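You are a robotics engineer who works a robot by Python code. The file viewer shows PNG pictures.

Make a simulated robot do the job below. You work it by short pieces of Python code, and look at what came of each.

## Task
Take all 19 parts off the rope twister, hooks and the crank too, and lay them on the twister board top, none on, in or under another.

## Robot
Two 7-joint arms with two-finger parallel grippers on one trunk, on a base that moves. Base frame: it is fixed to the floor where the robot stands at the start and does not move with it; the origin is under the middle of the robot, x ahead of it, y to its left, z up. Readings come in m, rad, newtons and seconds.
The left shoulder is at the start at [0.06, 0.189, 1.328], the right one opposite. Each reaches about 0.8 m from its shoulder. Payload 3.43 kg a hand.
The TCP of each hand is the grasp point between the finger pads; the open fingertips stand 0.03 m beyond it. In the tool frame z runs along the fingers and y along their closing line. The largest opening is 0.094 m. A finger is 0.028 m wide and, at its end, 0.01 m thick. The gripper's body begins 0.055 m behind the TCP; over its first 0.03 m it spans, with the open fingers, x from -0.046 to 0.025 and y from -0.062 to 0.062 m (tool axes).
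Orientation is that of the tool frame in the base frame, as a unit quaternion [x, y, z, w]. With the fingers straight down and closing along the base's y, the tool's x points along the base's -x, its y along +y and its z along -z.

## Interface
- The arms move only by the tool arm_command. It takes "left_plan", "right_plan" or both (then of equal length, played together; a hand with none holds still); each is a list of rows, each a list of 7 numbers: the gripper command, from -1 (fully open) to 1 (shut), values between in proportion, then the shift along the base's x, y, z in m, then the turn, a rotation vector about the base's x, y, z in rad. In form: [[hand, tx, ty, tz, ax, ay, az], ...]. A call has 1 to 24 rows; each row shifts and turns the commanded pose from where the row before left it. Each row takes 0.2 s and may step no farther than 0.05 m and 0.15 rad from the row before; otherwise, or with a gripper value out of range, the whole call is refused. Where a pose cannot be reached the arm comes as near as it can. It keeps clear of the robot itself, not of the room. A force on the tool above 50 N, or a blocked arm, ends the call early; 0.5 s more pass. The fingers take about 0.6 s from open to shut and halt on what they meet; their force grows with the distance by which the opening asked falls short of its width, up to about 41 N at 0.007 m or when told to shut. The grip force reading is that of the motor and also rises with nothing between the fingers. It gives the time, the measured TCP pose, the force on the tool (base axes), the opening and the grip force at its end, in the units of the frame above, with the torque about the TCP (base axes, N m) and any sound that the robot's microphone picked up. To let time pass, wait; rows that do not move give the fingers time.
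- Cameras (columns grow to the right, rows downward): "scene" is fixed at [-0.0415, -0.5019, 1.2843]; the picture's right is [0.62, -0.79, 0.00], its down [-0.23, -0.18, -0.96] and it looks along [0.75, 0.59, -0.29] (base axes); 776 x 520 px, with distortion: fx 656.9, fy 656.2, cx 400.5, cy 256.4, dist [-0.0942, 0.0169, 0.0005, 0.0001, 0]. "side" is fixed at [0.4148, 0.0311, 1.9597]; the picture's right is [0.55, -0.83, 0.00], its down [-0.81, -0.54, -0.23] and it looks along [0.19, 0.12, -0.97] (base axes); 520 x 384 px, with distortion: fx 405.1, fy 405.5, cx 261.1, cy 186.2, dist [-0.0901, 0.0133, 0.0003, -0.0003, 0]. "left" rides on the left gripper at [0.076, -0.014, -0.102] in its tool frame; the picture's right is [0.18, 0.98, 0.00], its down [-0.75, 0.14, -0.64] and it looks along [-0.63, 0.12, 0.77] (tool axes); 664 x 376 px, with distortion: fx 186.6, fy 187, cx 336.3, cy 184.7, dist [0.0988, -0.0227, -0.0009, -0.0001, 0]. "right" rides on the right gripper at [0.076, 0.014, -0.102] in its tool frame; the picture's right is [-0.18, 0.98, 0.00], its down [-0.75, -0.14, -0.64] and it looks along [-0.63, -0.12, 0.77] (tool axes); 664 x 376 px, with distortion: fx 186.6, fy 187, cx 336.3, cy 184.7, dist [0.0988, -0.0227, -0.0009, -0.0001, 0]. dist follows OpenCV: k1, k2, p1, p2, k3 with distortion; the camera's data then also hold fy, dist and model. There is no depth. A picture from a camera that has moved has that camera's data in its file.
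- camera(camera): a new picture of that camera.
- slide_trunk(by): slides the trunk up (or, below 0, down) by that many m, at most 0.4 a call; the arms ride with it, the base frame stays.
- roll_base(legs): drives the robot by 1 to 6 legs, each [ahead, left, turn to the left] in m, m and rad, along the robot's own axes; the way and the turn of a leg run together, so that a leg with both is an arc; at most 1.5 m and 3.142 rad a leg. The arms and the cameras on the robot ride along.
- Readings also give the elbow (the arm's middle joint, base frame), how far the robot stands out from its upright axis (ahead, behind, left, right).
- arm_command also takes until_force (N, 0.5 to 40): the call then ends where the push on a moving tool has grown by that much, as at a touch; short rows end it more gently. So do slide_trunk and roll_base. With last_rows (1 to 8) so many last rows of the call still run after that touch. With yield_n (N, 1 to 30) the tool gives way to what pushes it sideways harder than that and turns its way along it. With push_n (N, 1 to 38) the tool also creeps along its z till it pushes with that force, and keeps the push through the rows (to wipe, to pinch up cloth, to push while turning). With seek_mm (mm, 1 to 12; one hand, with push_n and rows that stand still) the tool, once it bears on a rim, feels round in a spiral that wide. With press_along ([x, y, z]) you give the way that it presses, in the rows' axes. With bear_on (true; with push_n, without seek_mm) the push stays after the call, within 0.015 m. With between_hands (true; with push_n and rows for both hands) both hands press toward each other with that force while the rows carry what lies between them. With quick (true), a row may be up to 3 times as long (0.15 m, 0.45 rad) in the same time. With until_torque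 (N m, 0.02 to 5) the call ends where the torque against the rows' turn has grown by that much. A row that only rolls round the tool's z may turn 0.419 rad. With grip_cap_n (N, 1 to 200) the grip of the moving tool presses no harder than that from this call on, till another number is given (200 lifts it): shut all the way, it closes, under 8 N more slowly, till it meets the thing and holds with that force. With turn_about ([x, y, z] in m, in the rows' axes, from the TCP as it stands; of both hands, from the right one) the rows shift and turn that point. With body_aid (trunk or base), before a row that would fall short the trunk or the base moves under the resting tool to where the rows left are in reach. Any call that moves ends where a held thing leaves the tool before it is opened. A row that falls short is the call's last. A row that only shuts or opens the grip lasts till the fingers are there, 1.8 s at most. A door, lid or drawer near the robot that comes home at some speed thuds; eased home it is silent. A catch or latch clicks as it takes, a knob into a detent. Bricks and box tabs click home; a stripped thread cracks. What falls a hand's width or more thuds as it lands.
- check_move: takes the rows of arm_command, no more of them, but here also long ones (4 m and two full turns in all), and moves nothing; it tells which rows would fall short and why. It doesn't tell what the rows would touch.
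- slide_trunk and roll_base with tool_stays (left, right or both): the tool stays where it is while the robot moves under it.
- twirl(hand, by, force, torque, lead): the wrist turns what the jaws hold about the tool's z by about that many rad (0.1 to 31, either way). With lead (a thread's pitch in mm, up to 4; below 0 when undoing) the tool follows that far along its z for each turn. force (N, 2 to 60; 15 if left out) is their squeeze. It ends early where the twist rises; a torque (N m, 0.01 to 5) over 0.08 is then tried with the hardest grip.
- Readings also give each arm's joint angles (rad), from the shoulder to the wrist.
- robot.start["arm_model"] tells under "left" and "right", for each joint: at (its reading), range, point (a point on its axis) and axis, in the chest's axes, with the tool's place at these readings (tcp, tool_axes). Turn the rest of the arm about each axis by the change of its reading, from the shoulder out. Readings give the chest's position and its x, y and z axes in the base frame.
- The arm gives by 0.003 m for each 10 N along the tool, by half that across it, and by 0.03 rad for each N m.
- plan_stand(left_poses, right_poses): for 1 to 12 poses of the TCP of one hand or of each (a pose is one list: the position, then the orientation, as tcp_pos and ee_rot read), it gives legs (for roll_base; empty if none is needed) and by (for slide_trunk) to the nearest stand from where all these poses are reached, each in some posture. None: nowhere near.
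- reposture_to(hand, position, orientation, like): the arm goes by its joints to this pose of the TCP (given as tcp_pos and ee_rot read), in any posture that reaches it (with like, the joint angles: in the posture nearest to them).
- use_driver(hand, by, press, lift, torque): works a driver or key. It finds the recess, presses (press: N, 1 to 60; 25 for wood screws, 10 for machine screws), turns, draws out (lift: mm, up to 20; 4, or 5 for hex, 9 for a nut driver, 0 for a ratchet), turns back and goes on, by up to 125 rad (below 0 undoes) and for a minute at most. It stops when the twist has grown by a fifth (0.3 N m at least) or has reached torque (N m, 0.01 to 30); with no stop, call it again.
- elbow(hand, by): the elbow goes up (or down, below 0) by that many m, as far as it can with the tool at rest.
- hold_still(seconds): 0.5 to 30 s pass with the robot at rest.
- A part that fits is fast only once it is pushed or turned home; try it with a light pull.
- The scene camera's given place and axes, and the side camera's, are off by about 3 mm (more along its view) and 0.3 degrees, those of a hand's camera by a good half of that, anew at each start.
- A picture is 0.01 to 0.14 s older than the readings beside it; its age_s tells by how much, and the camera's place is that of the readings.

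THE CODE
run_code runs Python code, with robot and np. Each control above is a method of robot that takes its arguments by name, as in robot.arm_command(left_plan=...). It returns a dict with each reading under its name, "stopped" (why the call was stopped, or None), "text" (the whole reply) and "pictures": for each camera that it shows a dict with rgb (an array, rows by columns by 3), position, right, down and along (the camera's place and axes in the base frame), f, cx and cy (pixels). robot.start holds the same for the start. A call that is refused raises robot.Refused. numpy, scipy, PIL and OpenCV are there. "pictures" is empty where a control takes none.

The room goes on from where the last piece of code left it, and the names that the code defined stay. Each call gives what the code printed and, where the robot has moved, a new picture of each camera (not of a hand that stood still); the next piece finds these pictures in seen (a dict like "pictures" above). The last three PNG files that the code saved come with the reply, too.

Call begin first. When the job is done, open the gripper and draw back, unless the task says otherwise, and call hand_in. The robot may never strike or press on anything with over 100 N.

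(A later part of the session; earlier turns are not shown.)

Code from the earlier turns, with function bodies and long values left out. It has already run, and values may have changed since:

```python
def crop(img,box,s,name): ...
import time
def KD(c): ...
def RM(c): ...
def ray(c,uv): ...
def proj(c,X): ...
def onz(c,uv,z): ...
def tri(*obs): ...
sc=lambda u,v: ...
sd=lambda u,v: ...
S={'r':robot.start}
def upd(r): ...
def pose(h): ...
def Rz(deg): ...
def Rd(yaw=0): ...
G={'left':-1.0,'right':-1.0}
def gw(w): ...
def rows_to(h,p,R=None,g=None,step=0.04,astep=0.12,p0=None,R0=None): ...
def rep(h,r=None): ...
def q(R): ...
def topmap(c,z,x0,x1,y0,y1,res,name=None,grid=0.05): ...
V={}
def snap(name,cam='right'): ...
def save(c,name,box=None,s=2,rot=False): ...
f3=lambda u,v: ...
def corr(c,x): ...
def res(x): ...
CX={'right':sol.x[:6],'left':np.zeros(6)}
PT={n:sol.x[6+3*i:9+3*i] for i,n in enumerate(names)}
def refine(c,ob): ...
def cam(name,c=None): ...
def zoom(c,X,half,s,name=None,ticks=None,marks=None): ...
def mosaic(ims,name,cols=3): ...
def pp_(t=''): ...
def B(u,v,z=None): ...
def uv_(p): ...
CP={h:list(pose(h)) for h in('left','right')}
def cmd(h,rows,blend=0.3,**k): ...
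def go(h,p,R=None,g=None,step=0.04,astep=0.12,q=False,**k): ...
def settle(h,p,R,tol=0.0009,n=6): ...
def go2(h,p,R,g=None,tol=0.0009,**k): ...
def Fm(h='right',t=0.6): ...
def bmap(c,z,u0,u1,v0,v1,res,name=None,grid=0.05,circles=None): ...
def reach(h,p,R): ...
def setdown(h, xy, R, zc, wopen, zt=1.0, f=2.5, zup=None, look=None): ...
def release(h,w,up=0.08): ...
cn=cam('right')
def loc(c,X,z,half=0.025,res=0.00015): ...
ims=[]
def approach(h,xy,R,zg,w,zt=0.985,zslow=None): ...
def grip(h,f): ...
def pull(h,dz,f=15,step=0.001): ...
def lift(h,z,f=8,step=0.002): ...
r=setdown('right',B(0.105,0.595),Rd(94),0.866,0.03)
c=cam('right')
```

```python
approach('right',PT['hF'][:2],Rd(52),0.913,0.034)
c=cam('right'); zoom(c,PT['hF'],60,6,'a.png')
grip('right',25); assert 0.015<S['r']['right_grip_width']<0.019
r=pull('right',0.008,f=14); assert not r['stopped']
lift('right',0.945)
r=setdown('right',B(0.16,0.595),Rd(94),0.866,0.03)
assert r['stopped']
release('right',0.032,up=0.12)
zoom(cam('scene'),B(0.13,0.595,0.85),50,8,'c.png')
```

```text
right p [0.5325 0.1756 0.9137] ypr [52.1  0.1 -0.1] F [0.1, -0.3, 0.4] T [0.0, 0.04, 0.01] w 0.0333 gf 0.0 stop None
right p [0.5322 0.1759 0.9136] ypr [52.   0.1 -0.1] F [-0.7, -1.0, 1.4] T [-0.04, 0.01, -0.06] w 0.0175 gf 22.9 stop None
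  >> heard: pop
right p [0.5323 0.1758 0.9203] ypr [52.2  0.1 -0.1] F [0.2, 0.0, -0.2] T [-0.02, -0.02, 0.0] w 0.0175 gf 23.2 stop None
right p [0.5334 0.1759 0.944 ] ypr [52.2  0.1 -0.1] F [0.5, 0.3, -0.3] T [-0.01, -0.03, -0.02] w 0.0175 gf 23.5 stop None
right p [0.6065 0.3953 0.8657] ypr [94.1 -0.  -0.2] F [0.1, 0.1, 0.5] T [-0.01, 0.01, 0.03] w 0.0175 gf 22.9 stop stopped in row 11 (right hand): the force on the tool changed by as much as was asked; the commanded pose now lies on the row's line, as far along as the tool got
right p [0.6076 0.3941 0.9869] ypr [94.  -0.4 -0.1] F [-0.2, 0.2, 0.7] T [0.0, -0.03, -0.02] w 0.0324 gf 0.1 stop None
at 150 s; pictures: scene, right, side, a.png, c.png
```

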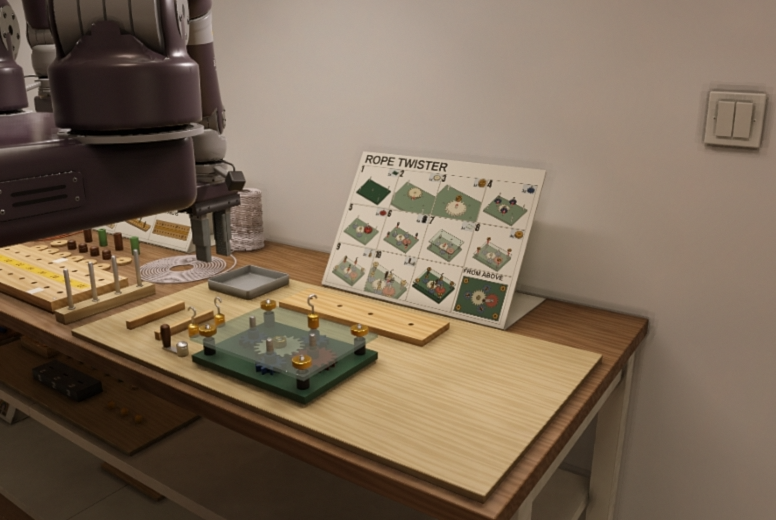

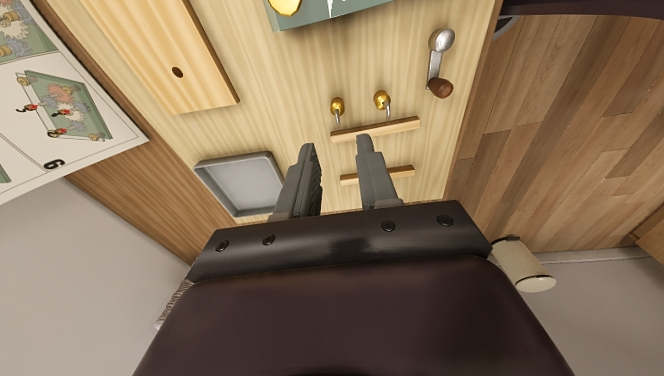

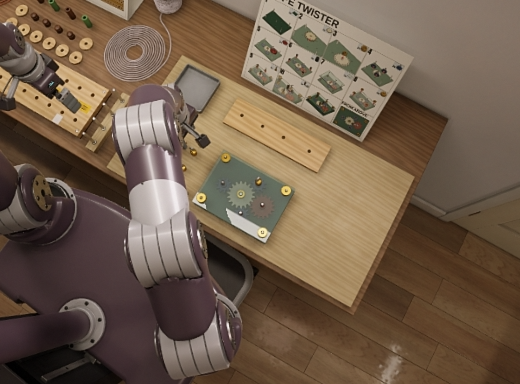

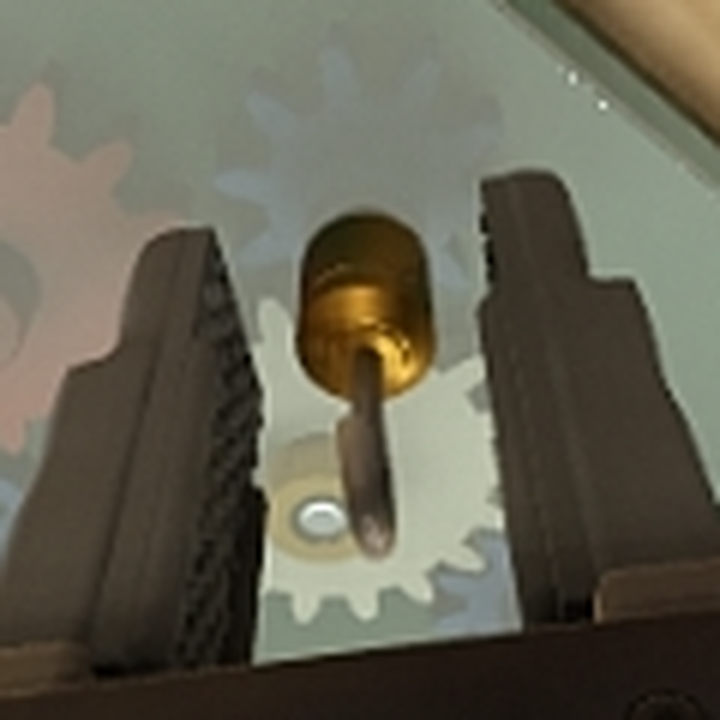

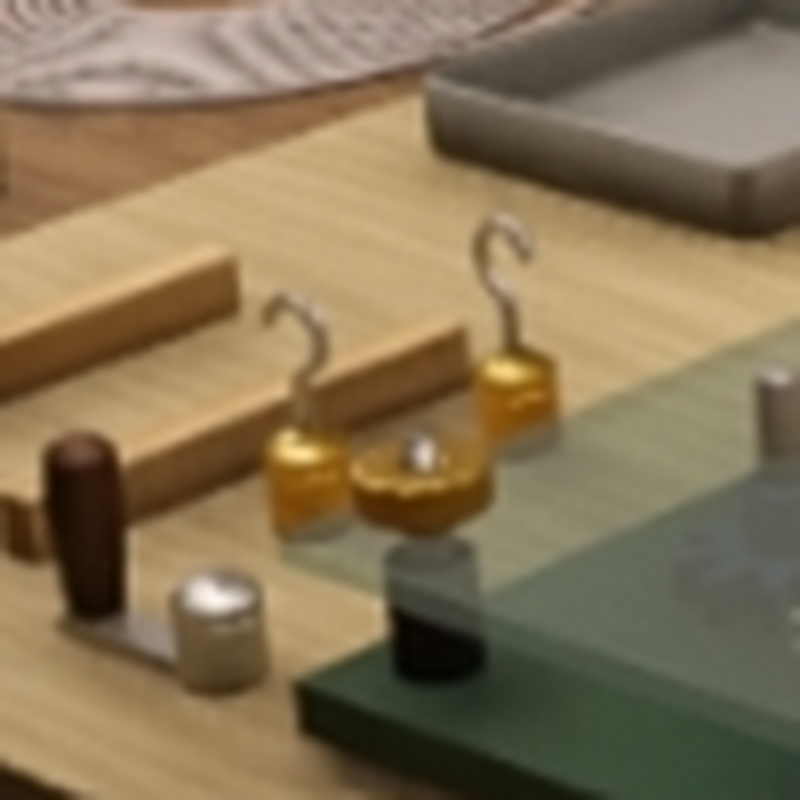

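```python
approach('right',PT['hB'][:2],Rd(-7),0.913,0.034)
c=cam('right'); zoom(c,PT['hB'],60,6,'a.png')
grip('right',25); assert 0.015<S['r']['right_grip_width']<0.019
r=pull('right',0.008,f=14); assert not r['stopped']
lift('right',0.945)
r=setdown('right',B(0.215,0.595),Rd(94),0.866,0.03)
assert r['stopped']
release('right',0.032,up=0.12)
zoom(cam('scene'),B(0.15,0.595,0.85),60,7,'c.png')
```

```text
right p [0.6277 0.1823 0.9132] ypr [-7.2  0.  -0.2] F [0.1, -0.2, 0.5] T [-0.01, 0.01, 0.01] w 0.0339 gf 0.0 stop None
right p [0.6273 0.1821 0.913 ] ypr [-7.2  0.2  0. ] F [0.1, -1.7, 0.8] T [-0.02, 0.01, 0.01] w 0.0174 gf 22.8 stop None
  >> heard: pop
right p [0.6269 0.182  0.9215] ypr [-7.2  0.1  0. ] F [0.2, 0.0, -0.1] T [-0.01, -0.02, 0.0] w 0.0174 gf 22.8 stop None
right p [0.6258 0.1837 0.9446] ypr [-7.2  0.1  0. ] F [0.1, -0.5, -0.3] T [0.02, 0.0, 0.03] w 0.0174 gf 22.6 stop None
right p [0.6625 0.3982 0.8651] ypr [93.9  0.3  0.2] F [-0.7, -1.1, 0.8] T [-0.02, -0.03, 0.04] w 0.0174 gf 22.6 stop stopped in row 11 (right hand): the force on the tool changed by as much as was asked; the commanded pose now lies on the row's line, as far along as the tool got
right p [0.663  0.397  0.9859] ypr [94.3  0.3 -0. ] F [-1.0, -0.5, -0.5] T [0.02, -0.03, 0.0] w 0.0322 gf 0.0 stop None
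at 179 s; pictures: scene, right, side, a.png, c.png
```

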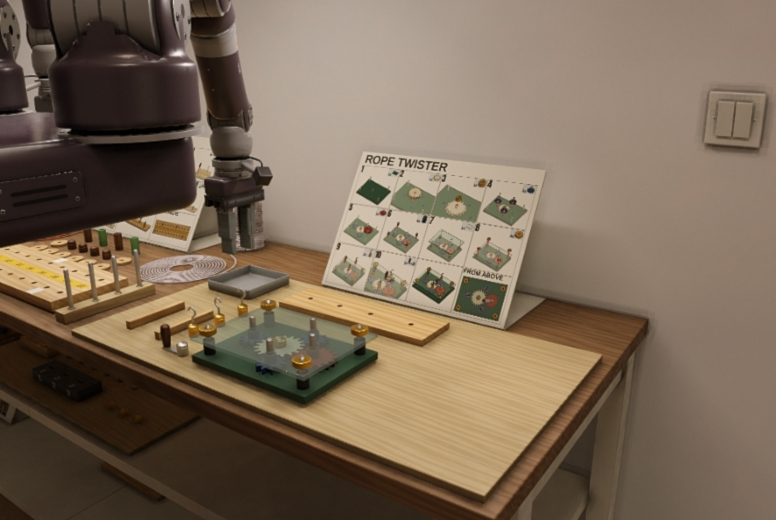

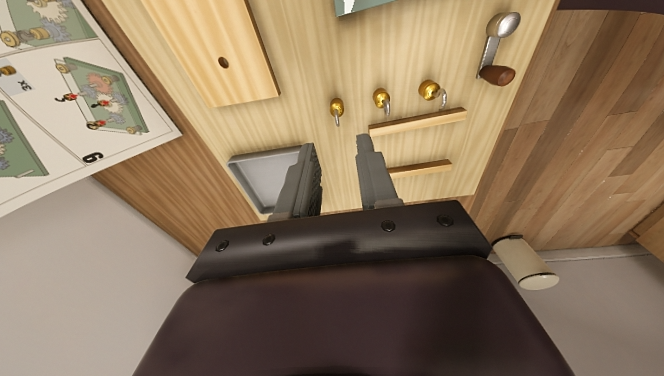

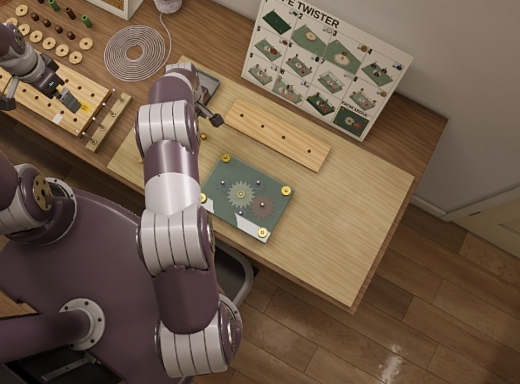

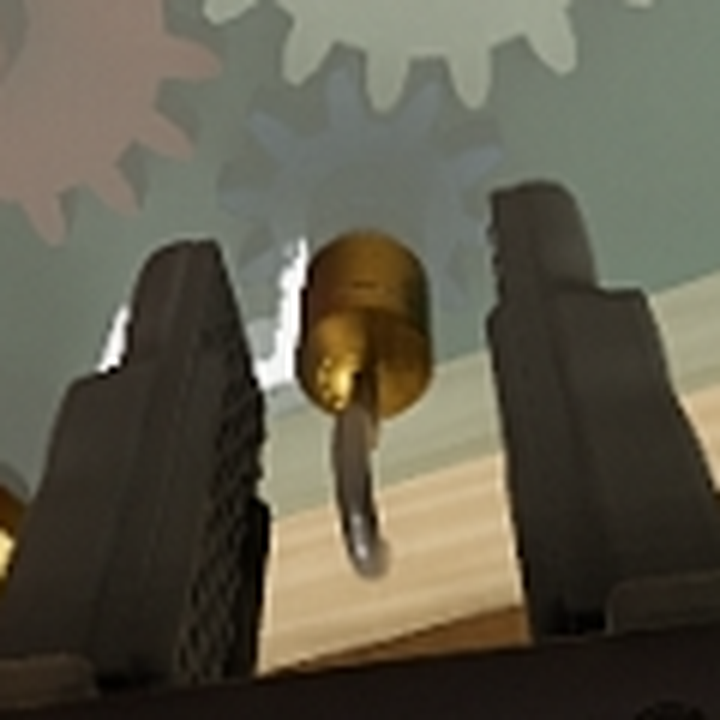

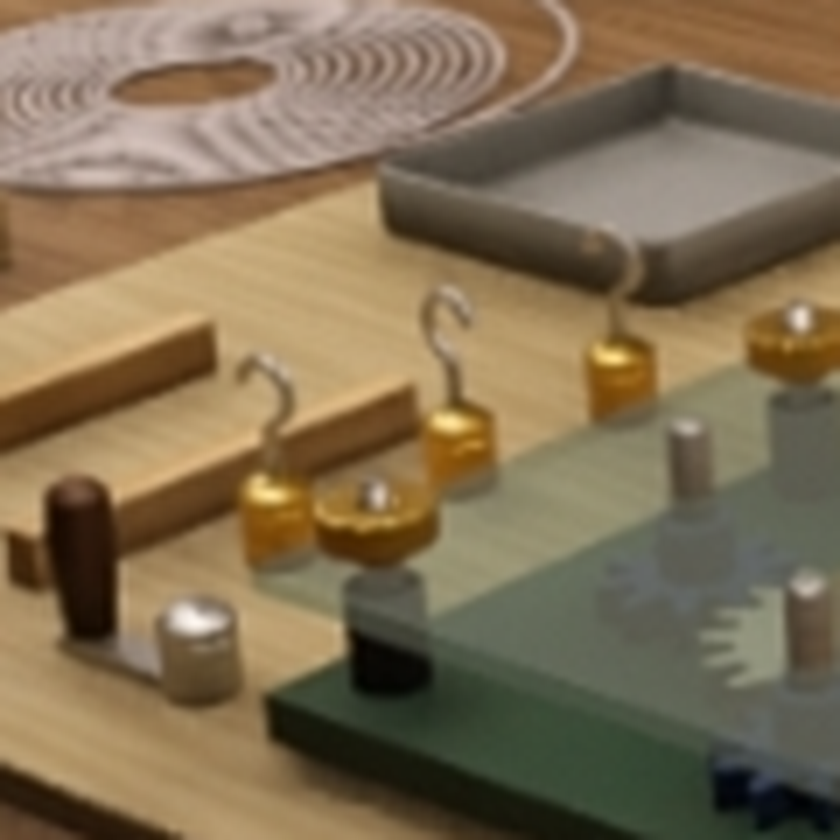

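```python
ctr=np.mean([PT[n][:2] for n in('FL','FR','BL','BR')],0); th=np.radians(4.15)
tu=np.array([np.cos(th),np.sin(th)]);tv=np.array([-tu[1],tu[0]])
ST={n:ctr+a*0.06435*tu+b*0.094*tv for n,a,b in[('FL',-1,1),('FR',-1,-1),('BL',1,1),('BR',1,-1)]}
print({n:(ST[n],ST[n]-PT[n][:2]) for n in ST})
approach('right',ST['FR'],Rd(4),0.914,0.046)
r=cmd('right',[[G['right'],0,0,-0.0007,0,0,0]]*16,until_force=2.5); rep('right')
ZC=pose('right')[0][2]; print('cover top',ZC-0.03)
go2('right',(*ST['FR'],ZC+0.003),Rd(4))
c=cam('right'); zoom(c,[*ST['FR'],0.889],60,7,'a.png',marks=[[*ST['FR'],z] for z in(0.889,0.893)]+[[*(ST['FR']+0.014*np.array([np.cos(a),np.sin(a)])),0.889] for a in np.arange(0,6.28,0.785)])
zoom(cam('scene'),[*ST['FR'],0.885],40,9,'b.png')
print(S['r']['text'])
```

```text
{'FL': (array([0.5077, 0.2859]), array([-0.0004,  0.0004])), 'FR': (array([0.5213, 0.0984]), array([0.0004, 0.0001])), 'BL': (array([0.6361, 0.2952]), array([-0.0001, -0.0005])), 'BR': (array([0.6497, 0.1077]), array([0.0001, 0.    ]))}
right p [0.522  0.0984 0.9142] ypr [3.7 0.4 0.2] F [0.1, 0.2, -0.9] T [0.01, -0.01, -0.01] w 0.0463 gf 0.0 stop None
right p [0.5216 0.0998 0.9091] ypr [3.7 0.4 0.2] F [0.0, -0.3, -0.4] T [-0.02, -0.02, 0.04] w 0.0463 gf 0.0 stop stopped in row 11 (right hand): the force on the tool changed by as much as was asked; the commanded pose now lies on the row's line, as far along as the tool got
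cover top 0.8791
right p [0.5218 0.0983 0.9123] ypr [ 4.2 -0.3  0. ] F [-0.7, 1.1, -0.1] T [0.0, -0.02, 0.02] w 0.0463 gf 0.0 stop None
time: 191.9
left_tcp_pos: [0.4995, 0.6596, 1.1224]
left_ee_rot: [0.001, 1.0, -0.001, 0.0]
left_ft_force: [0.5, 0.2, -0.5]
left_wrist_torque: [0.0, 0.04, -0.01]
left_grip_width: 0.0939
left_grasp_force: 0.1
left_joint angles: [0.805, 0.332, 0.379, 2.105, 0.003, 0.326, -0.806]
left_elbow: [0.4192, 0.5754, 1.5696]
right_tcp_pos: [0.5218, 0.0983, 0.9123]
right_ee_rot: [-0.037, 0.999, 0.0, 0.003]
right_ft_force: [-0.7, 1.1, -0.1]
right_wrist_torque: [0.0, -0.02, 0.02]
right_grip_width: 0.0463
right_grasp_force: 0.0
right_joint angles: [-0.14, 0.75, 0.939, 1.689, 0.0, -0.246, 0.066]
right_elbow: [0.5492, 0.0993, 1.3885]
right joints allow a turn about the tool's z of: [2.967, -2.967]
trunk travel left (down, up): [-0.897, 0.093]
robot x, y, heading: [0.2265, 0.2526, -0.002]
stands out: [0.383, 0.263, 0.469, 0.264]
chest position: [0.2318, 0.254, 1.3254]
chest axes: [[1.0, -0.0002, -0.0012], [0.0002, 1.0, -0.0008], [0.0012, 0.0008, 1.0]]
at 192 s; pictures: scene, right, side, a.png, b.png
```

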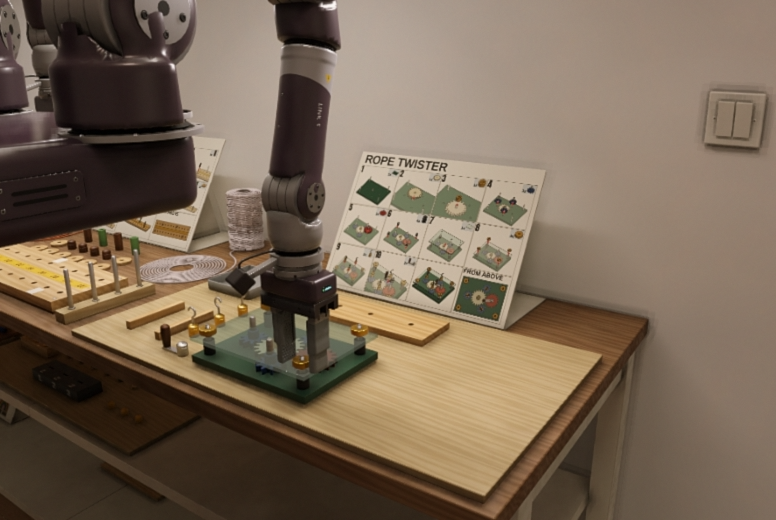

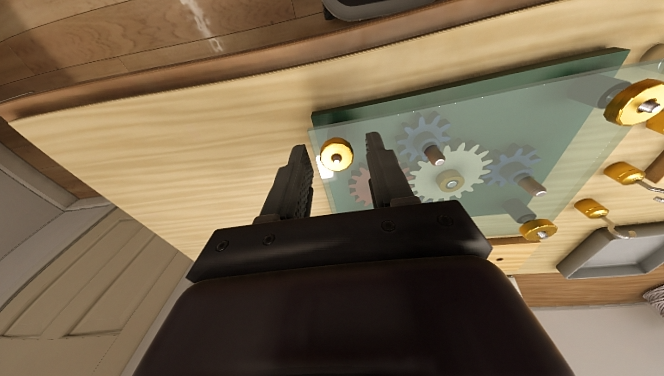

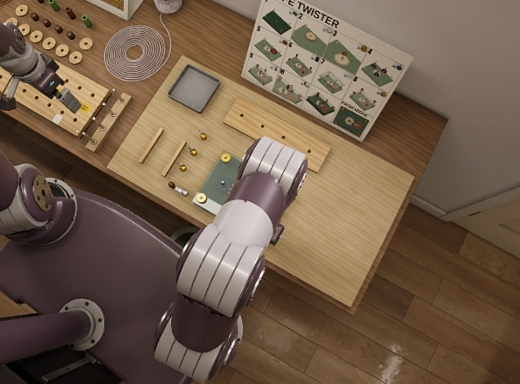

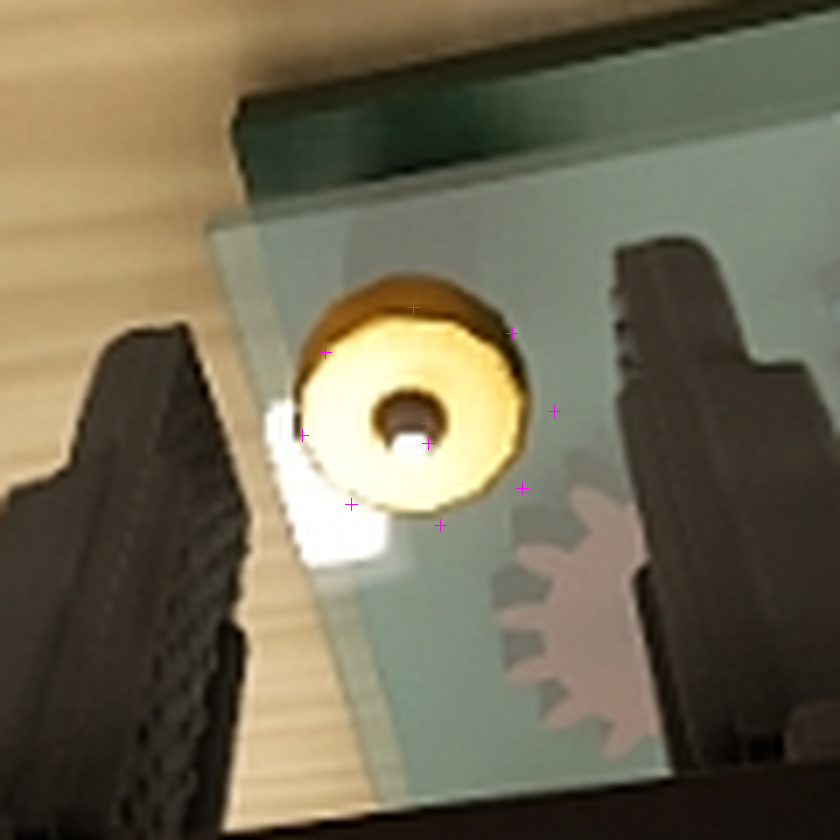

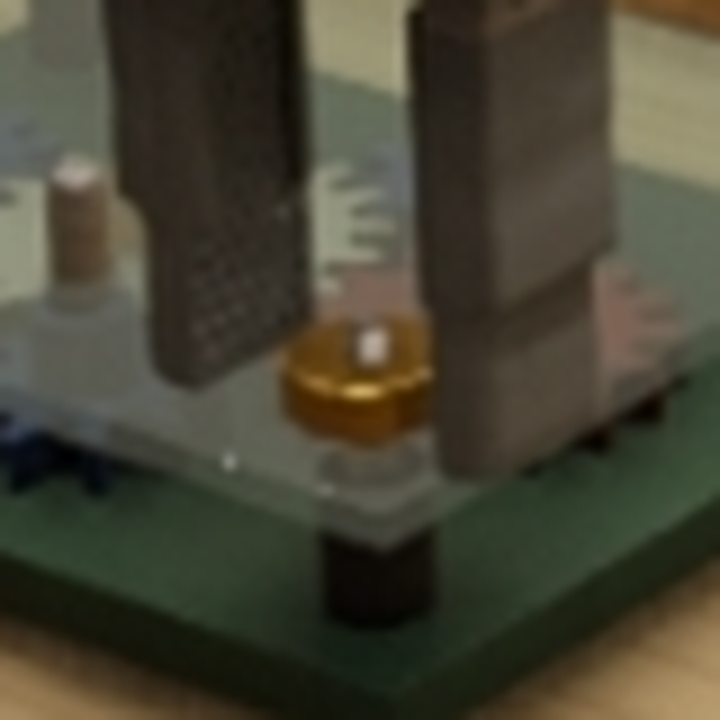

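```python
def ztouv(c,X,half,s,uv):
    u,v=proj(c,X); u0,v0=int(u-half),int(v-half); return (u0+uv[0]/s-0.5,v0+uv[1]/s-0.5)
c1=c; o1=ztouv(c,[*ST['FR'],0.889],60,7,(413,415))
print(onz(c1,o1,0.889))
go2('right',(*ST['FR'],0.9135),Rd(94),astep=0.15)
c2=cam('right')
go2('right',(*ST['FR'],0.9135),Rd(160),astep=0.15)
c3=cam('right')
mosaic([loc(cc,ST['FR'],0.889,half=0.02,res=0.00008) for cc in(c1,c2,c3)],'a.png')
```

```text
[0.52   0.0969 0.889 ]
right p [0.5216 0.0977 0.9127] ypr [94.  -0.1  0.1] F [0.1, -0.9, -1.0] T [0.0, 0.0, -0.01] w 0.0463 gf 0.1 stop None
right p [0.5217 0.0985 0.9131] ypr [160.3   0.1  -0.1] F [0.5, 0.4, 0.2] T [0.01, -0.02, 0.0] w 0.0463 gf 0.0 stop None
at 199 s; pictures: scene, right, side, a.png
```

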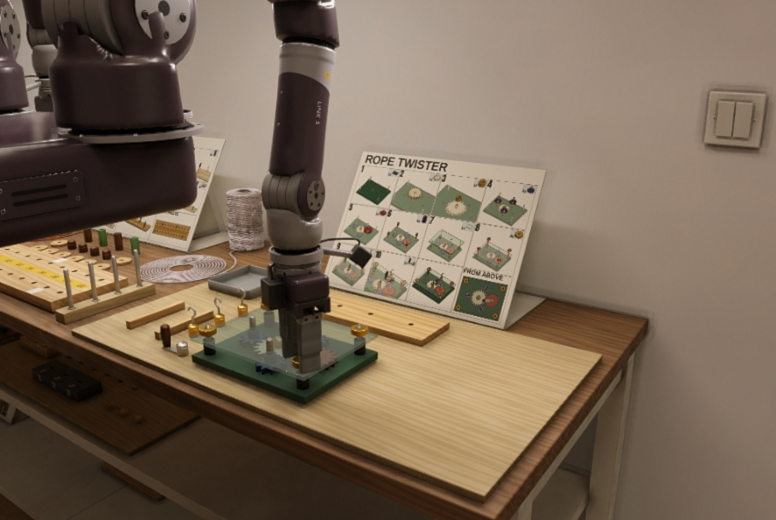

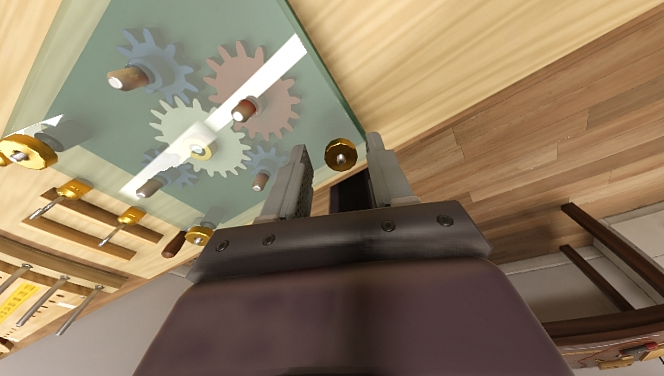

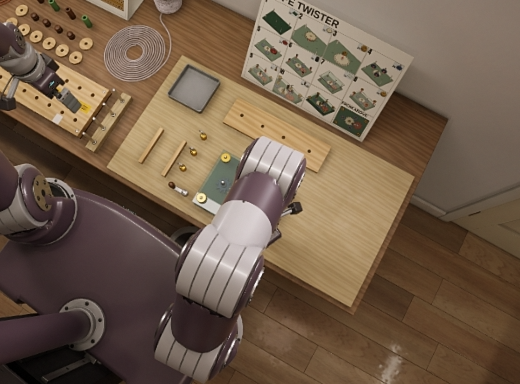

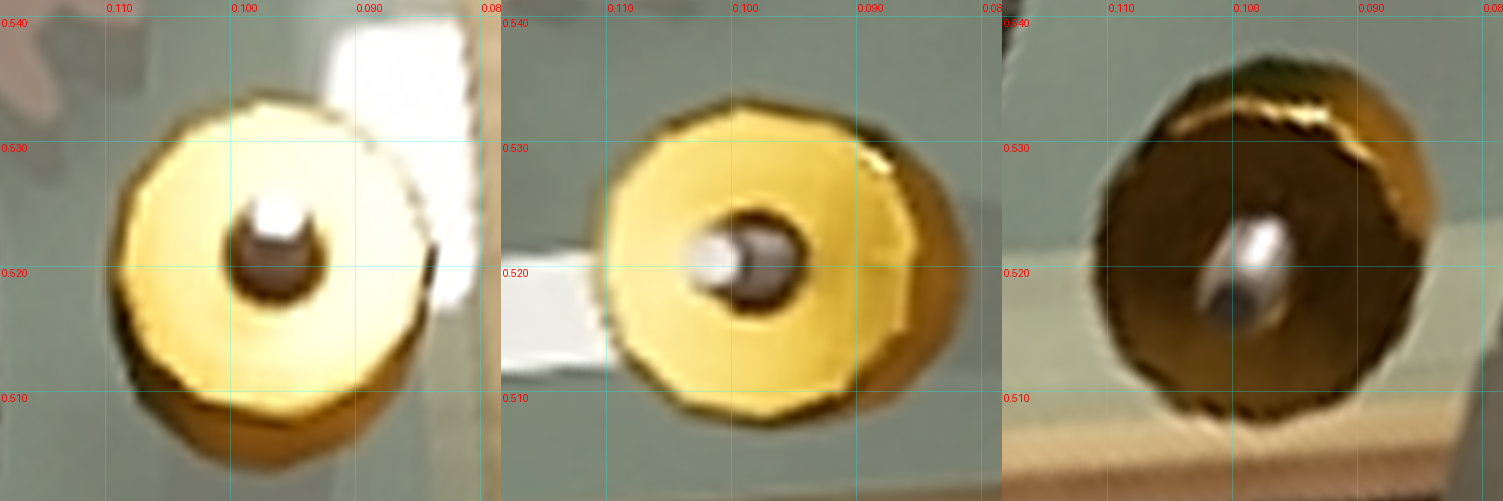

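```python
ST['FR']=np.array([0.5205,0.0977])
go('right',(*ST['FR'],0.9135),Rd(80),astep=0.15,q=True)
go2('right',(*ST['FR'],0.9135),Rd(4),astep=0.15)
go2('right',(*ST['FR'],0.9113),Rd(4),g=gw(0.034),tol=0.0007)
def twirl(h,**k):
    r=upd(robot.twirl(hand=h,**k)); CP[h]=list(pose(h)); G[h]=gw(r[h+'_grip_width'])
    rep(h); print([l for l in r['text'].split('\n') if not l.startswith(('left_','right_','chest','trunk','robot x','stands'))]); return r
r=twirl('right',by=-6.28,force=20,torque=0.6,lead=-1.0)
zoom(cam('scene'),[*ST['FR'],0.885],40,9,'b.png')
zoom(cam('right'),[*ST['FR'],0.889],60,7,'a.png')
```

```text
right p [0.5213 0.098  0.9133] ypr [ 4.1  0.1 -0.1] F [0.6, 0.2, -0.1] T [0.01, 0.01, 0.0] w 0.0463 gf 0.1 stop None
right p [0.5206 0.0971 0.9122] ypr [ 3.7  0.  -0. ] F [0.2, -0.5, 0.6] T [0.0, 0.0, 0.04] w 0.0341 gf 0.0 stop None
right p [0.5193 0.097  0.9125] ypr [ 3.2  0.1 -0.1] F [-0.1, 0.2, 0.8] T [0.01, 0.02, -0.01] w 0.0411 gf 0.0 stop None
['time: 240.7', 'fingers rolled: -6.283', 'strokes: 4']
at 241 s; pictures: scene, right, side, b.png, a.png
```

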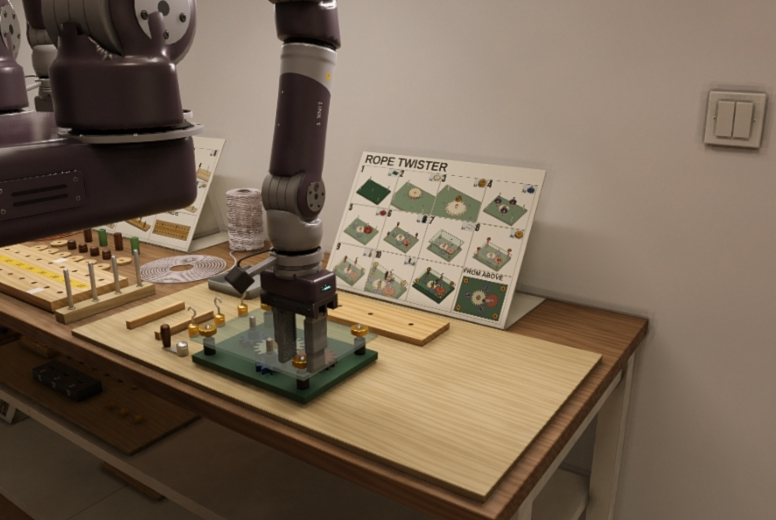

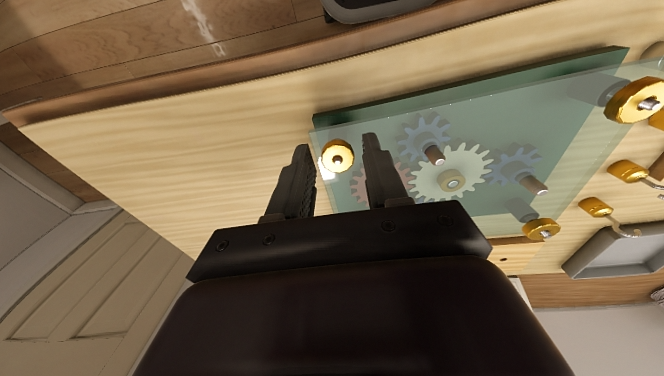

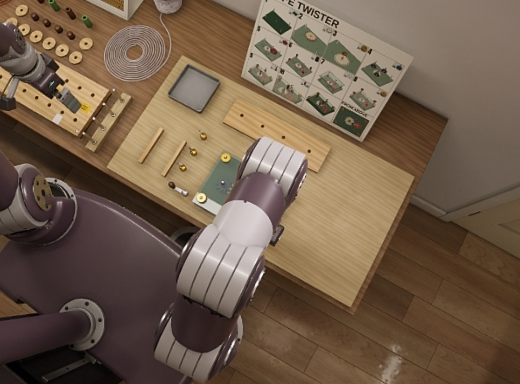

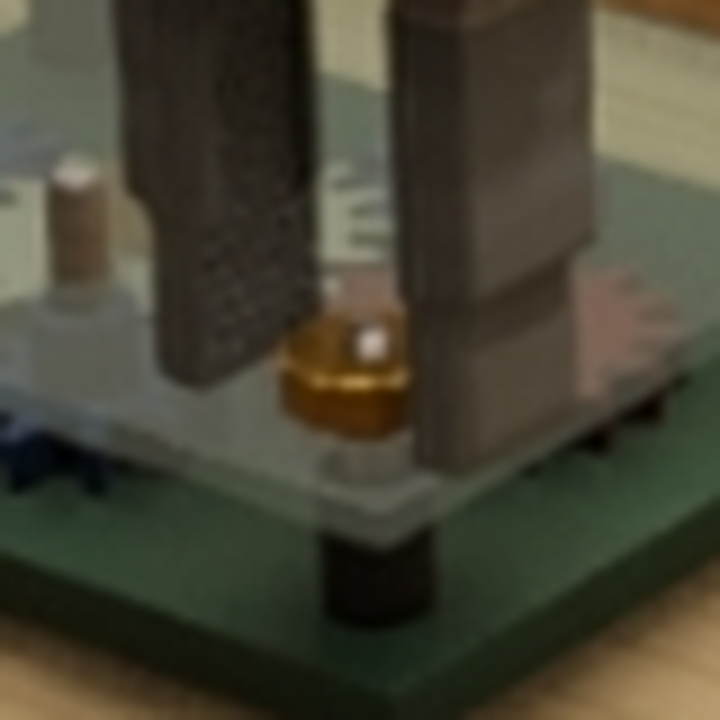

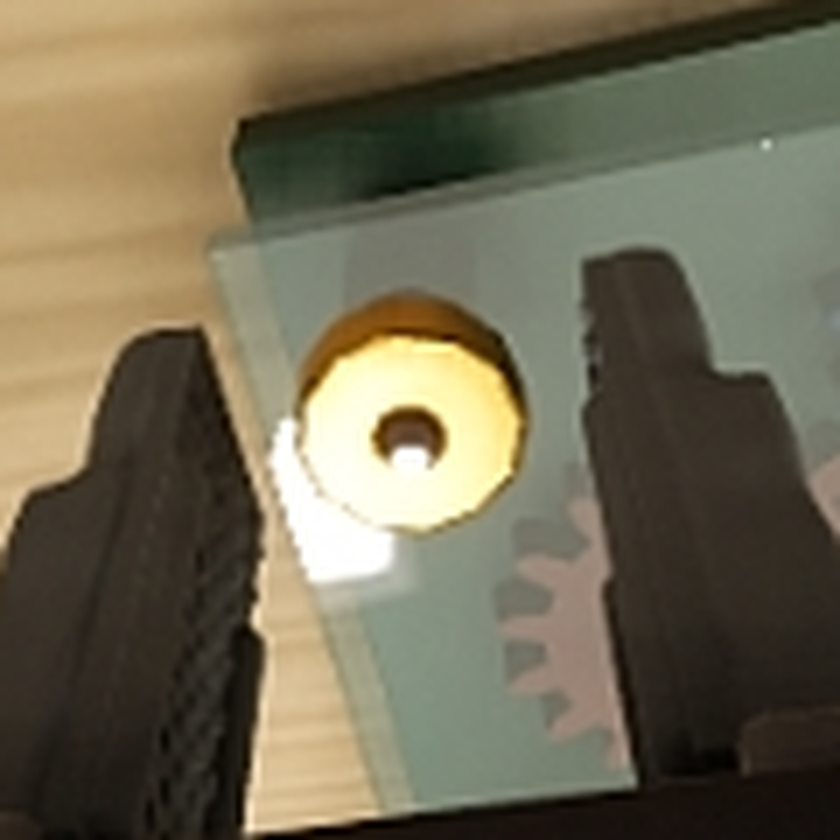

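```python
t0=time.time()
go2('right',(*ST['FR'],0.9128),Rd(4),tol=0.0007)
r=twirl('right',by=-31,force=15,lead=-1.0)
print(time.time()-t0)
zoom(cam('scene'),[*ST['FR'],0.885],40,9,'b.png')
zoom(cam('right'),[*ST['FR'],0.889],60,7,'a.png')
```

```text
right p [0.5209 0.0981 0.9118] ypr [ 4.  0. -0.] F [-0.8, -0.2, -0.5] T [0.0, 0.0, -0.01] w 0.0411 gf 0.1 stop None
right p [0.5201 0.096  0.9144] ypr [155.    0.9   0.1] F [-0.1, 0.2, 0.5] T [0.04, -0.01, 0.03] w 0.0407 gf 0.0 stop None
['time: 315.9', 'fingers rolled: -18.326', 'strokes: 7']
152.4218716621399
at 316 s; pictures: scene, right, side, b.png, a.png
```

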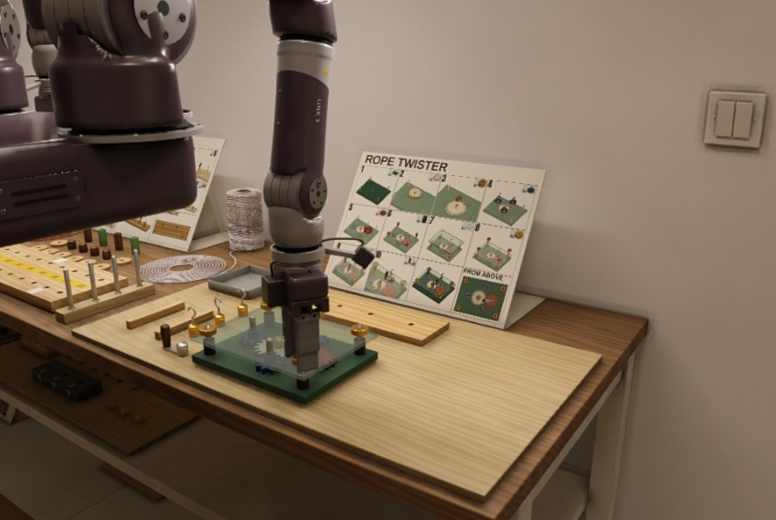

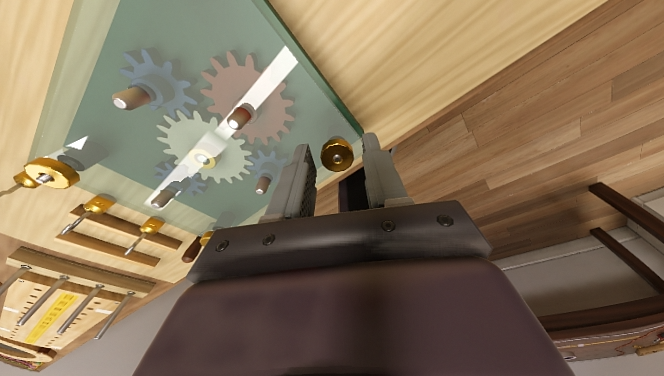

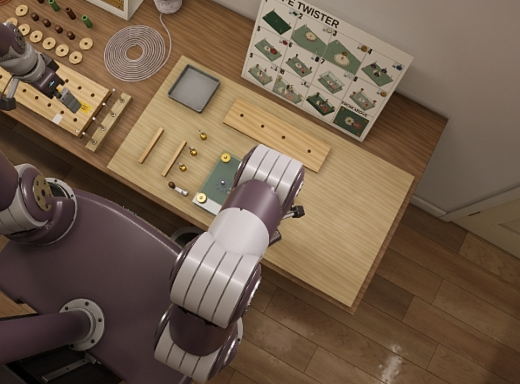

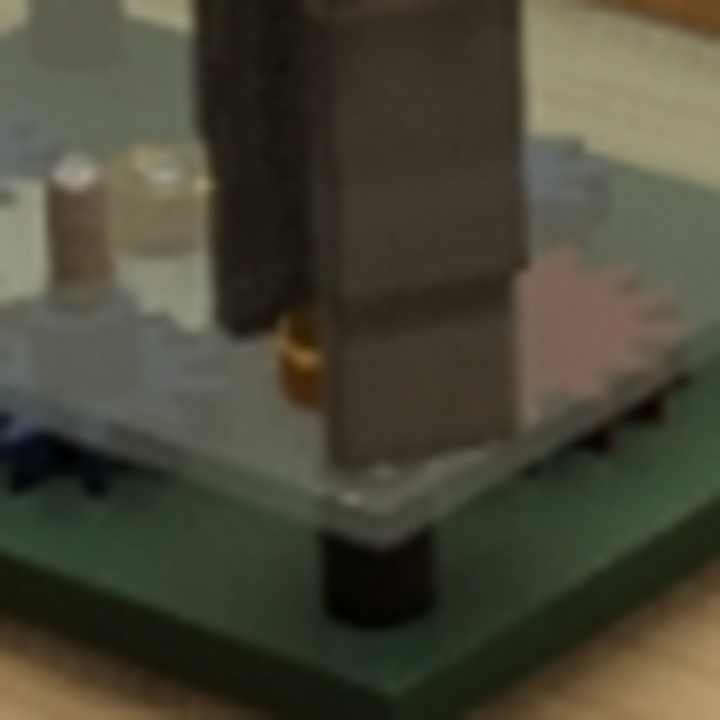

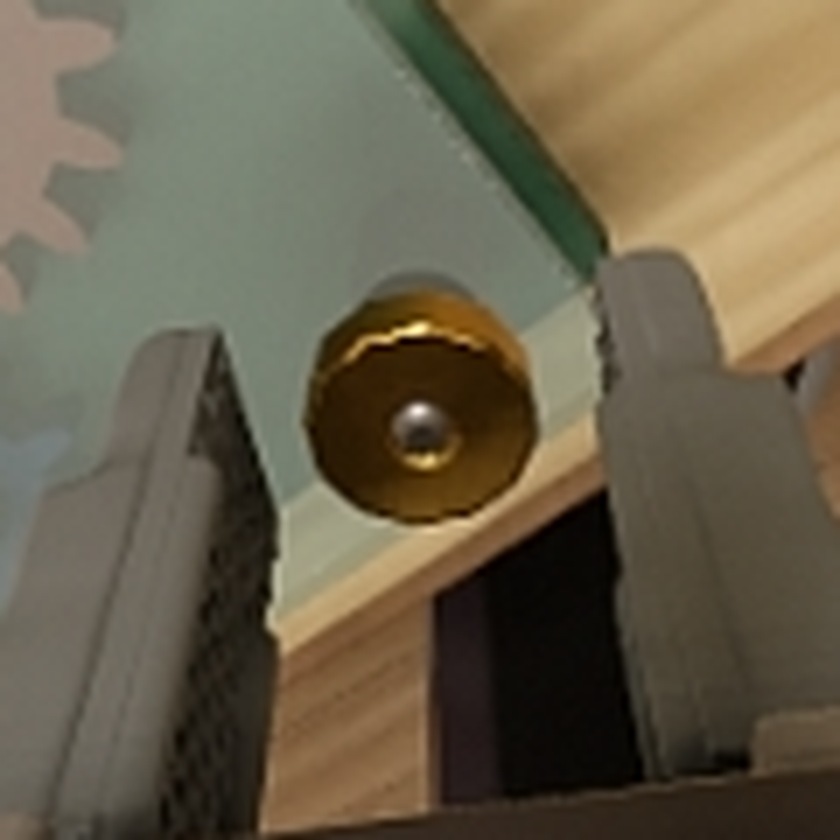

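```python
NT={'FR':3.92}
def unscrew(n,by=-31,yaw=4,**k):
    z=0.9115+0.001*NT[n]
    go('right',(*ST[n],z),Rd(80),astep=0.15,q=True) if abs((CP['right'][1]*Rd(yaw).inv()).magnitude())>2 else None
    go2('right',(*ST[n],z),Rd(yaw),astep=0.15,tol=0.0008)
    kk=dict(force=15,lead=-1.0); kk.update(k)
    r=twirl('right',by=by,**kk)
    NT[n]+=abs(r.get('fingers rolled',0))/6.283; print('turns',NT[n]); return r
r=unscrew('FR')
print([k for k in r.keys()])
zoom(cam('scene'),[*ST['FR'],0.885],40,9,'b.png')
zoom(cam('right'),[*ST['FR'],0.889],60,7,'a.png')
```

```text
right p [0.5205 0.0984 0.9156] ypr [ 3.8  0.3 -0.1] F [0.2, 1.3, 1.1] T [0.02, -0.02, 0.02] w 0.0407 gf 0.0 stop None
right p [0.5196 0.0975 0.9208] ypr [154.1   0.3  -0.2] F [0.5, 0.6, -1.5] T [-0.02, -0.03, -0.02] w 0.0263 gf 12.4 stop it has come off its thread and is still held
['time: 329.1', 'fingers rolled: -2.618', 'strokes: 2', 'stopped: it has come off its thread and is still held']
turns 4.336679929969759
['stopped', 'text', 'time', 'left_tcp_pos', 'left_ee_rot', 'left_ft_force', 'left_wrist_torque', 'left_grip_width', 'left_grasp_force', 'left_joint angles', 'left_elbow', 'right_tcp_pos', 'right_ee_rot', 'right_ft_force', 'right_wrist_torque', 'right_grip_width', 'right_grasp_force', 'right_joint angles', 'right_elbow', 'trunk travel left (down, up)', 'robot x, y, heading', 'stands out', 'chest position', 'chest axes', 'fingers rolled', 'strokes', 'pictures']
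at 329 s; pictures: scene, right, side, b.png, a.png
```

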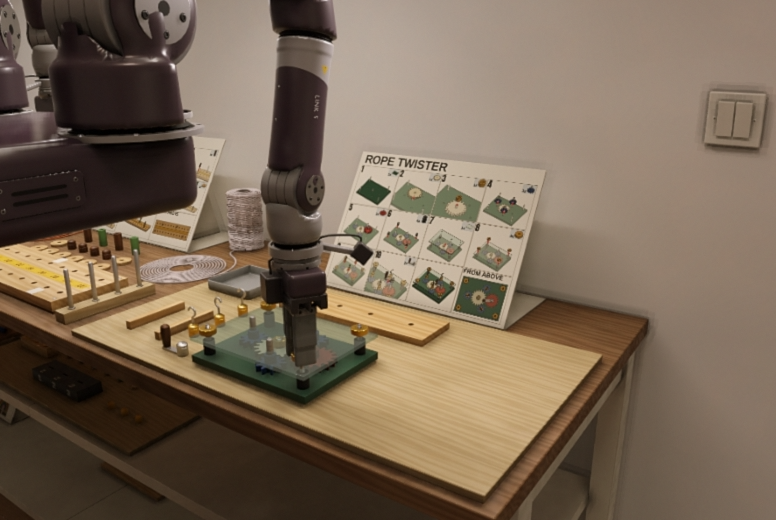

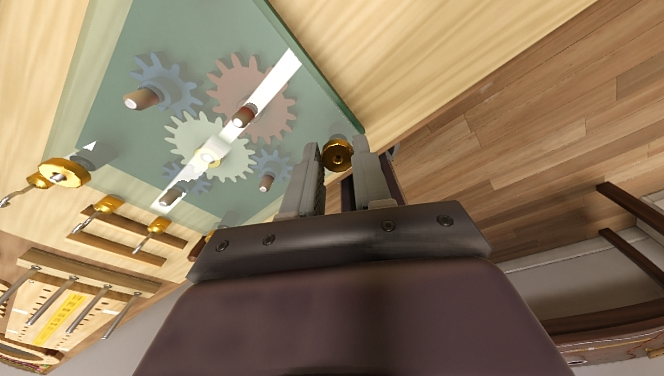

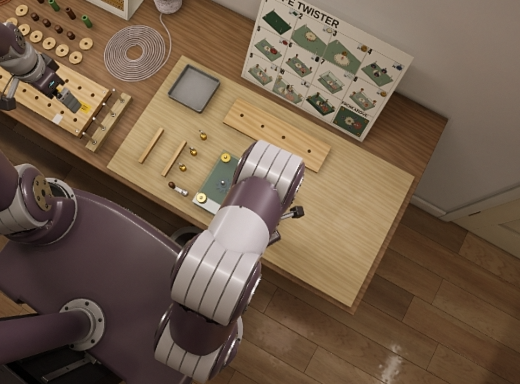

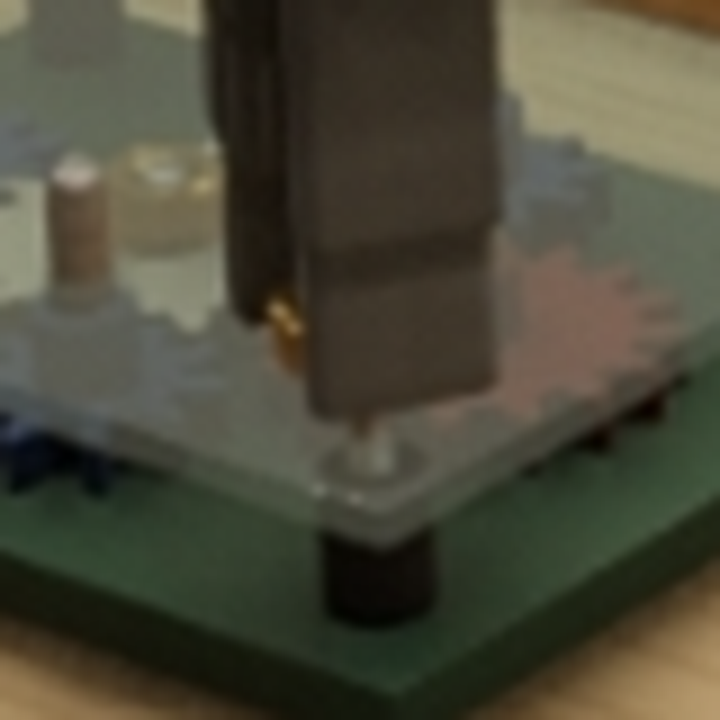

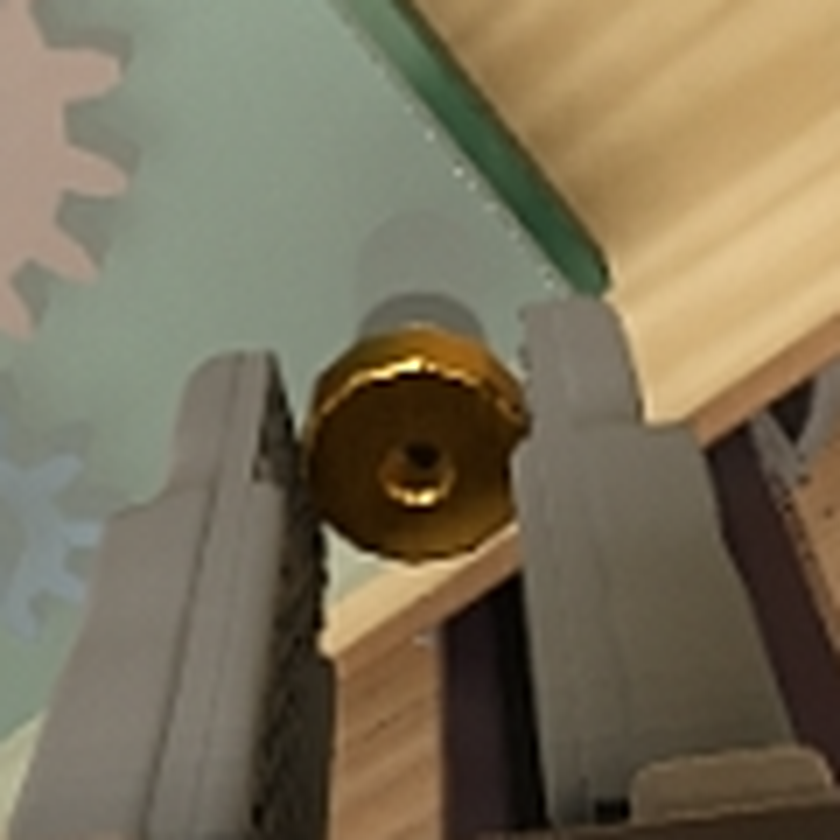

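```python
G['right']=1.0
cmd('right',[[1,0,0,0,0,0,0]],grip_cap_n=18); rep('right')
lift('right',0.945,f=6,step=0.0015)
zoom(cam('scene'),[*ST['FR'],0.895],40,9,'b.png')
r=setdown('right',B(0.242,0.30),Rd(4),0.866,0.03,zt=0.98)
zoom(cam('right'),pose('right')[0]-[0,0,0.025],60,7,'a.png')
```

```text
right p [0.5199 0.0975 0.921 ] ypr [154.2   0.3  -0.3] F [0.1, -0.1, -0.8] T [-0.02, 0.01, -0.01] w 0.0259 gf 15.5 stop None
right p [0.5212 0.0972 0.945 ] ypr [154.2   0.2  -0.3] F [-0.8, -0.1, 0.5] T [-0.01, -0.01, 0.01] w 0.0258 gf 15.4 stop None
right p [0.7107 0.106  0.8656] ypr [ 3.9  0.3 -0. ] F [-0.2, 1.2, -1.2] T [0.0, -0.07, -0.02] w 0.0258 gf 15.6 stop stopped in row 12 (right hand): the force on the tool changed by as much as was asked; the commanded pose now lies on the row's line, as far along as the tool got
at 345 s; pictures: scene, right, side, b.png, a.png
```

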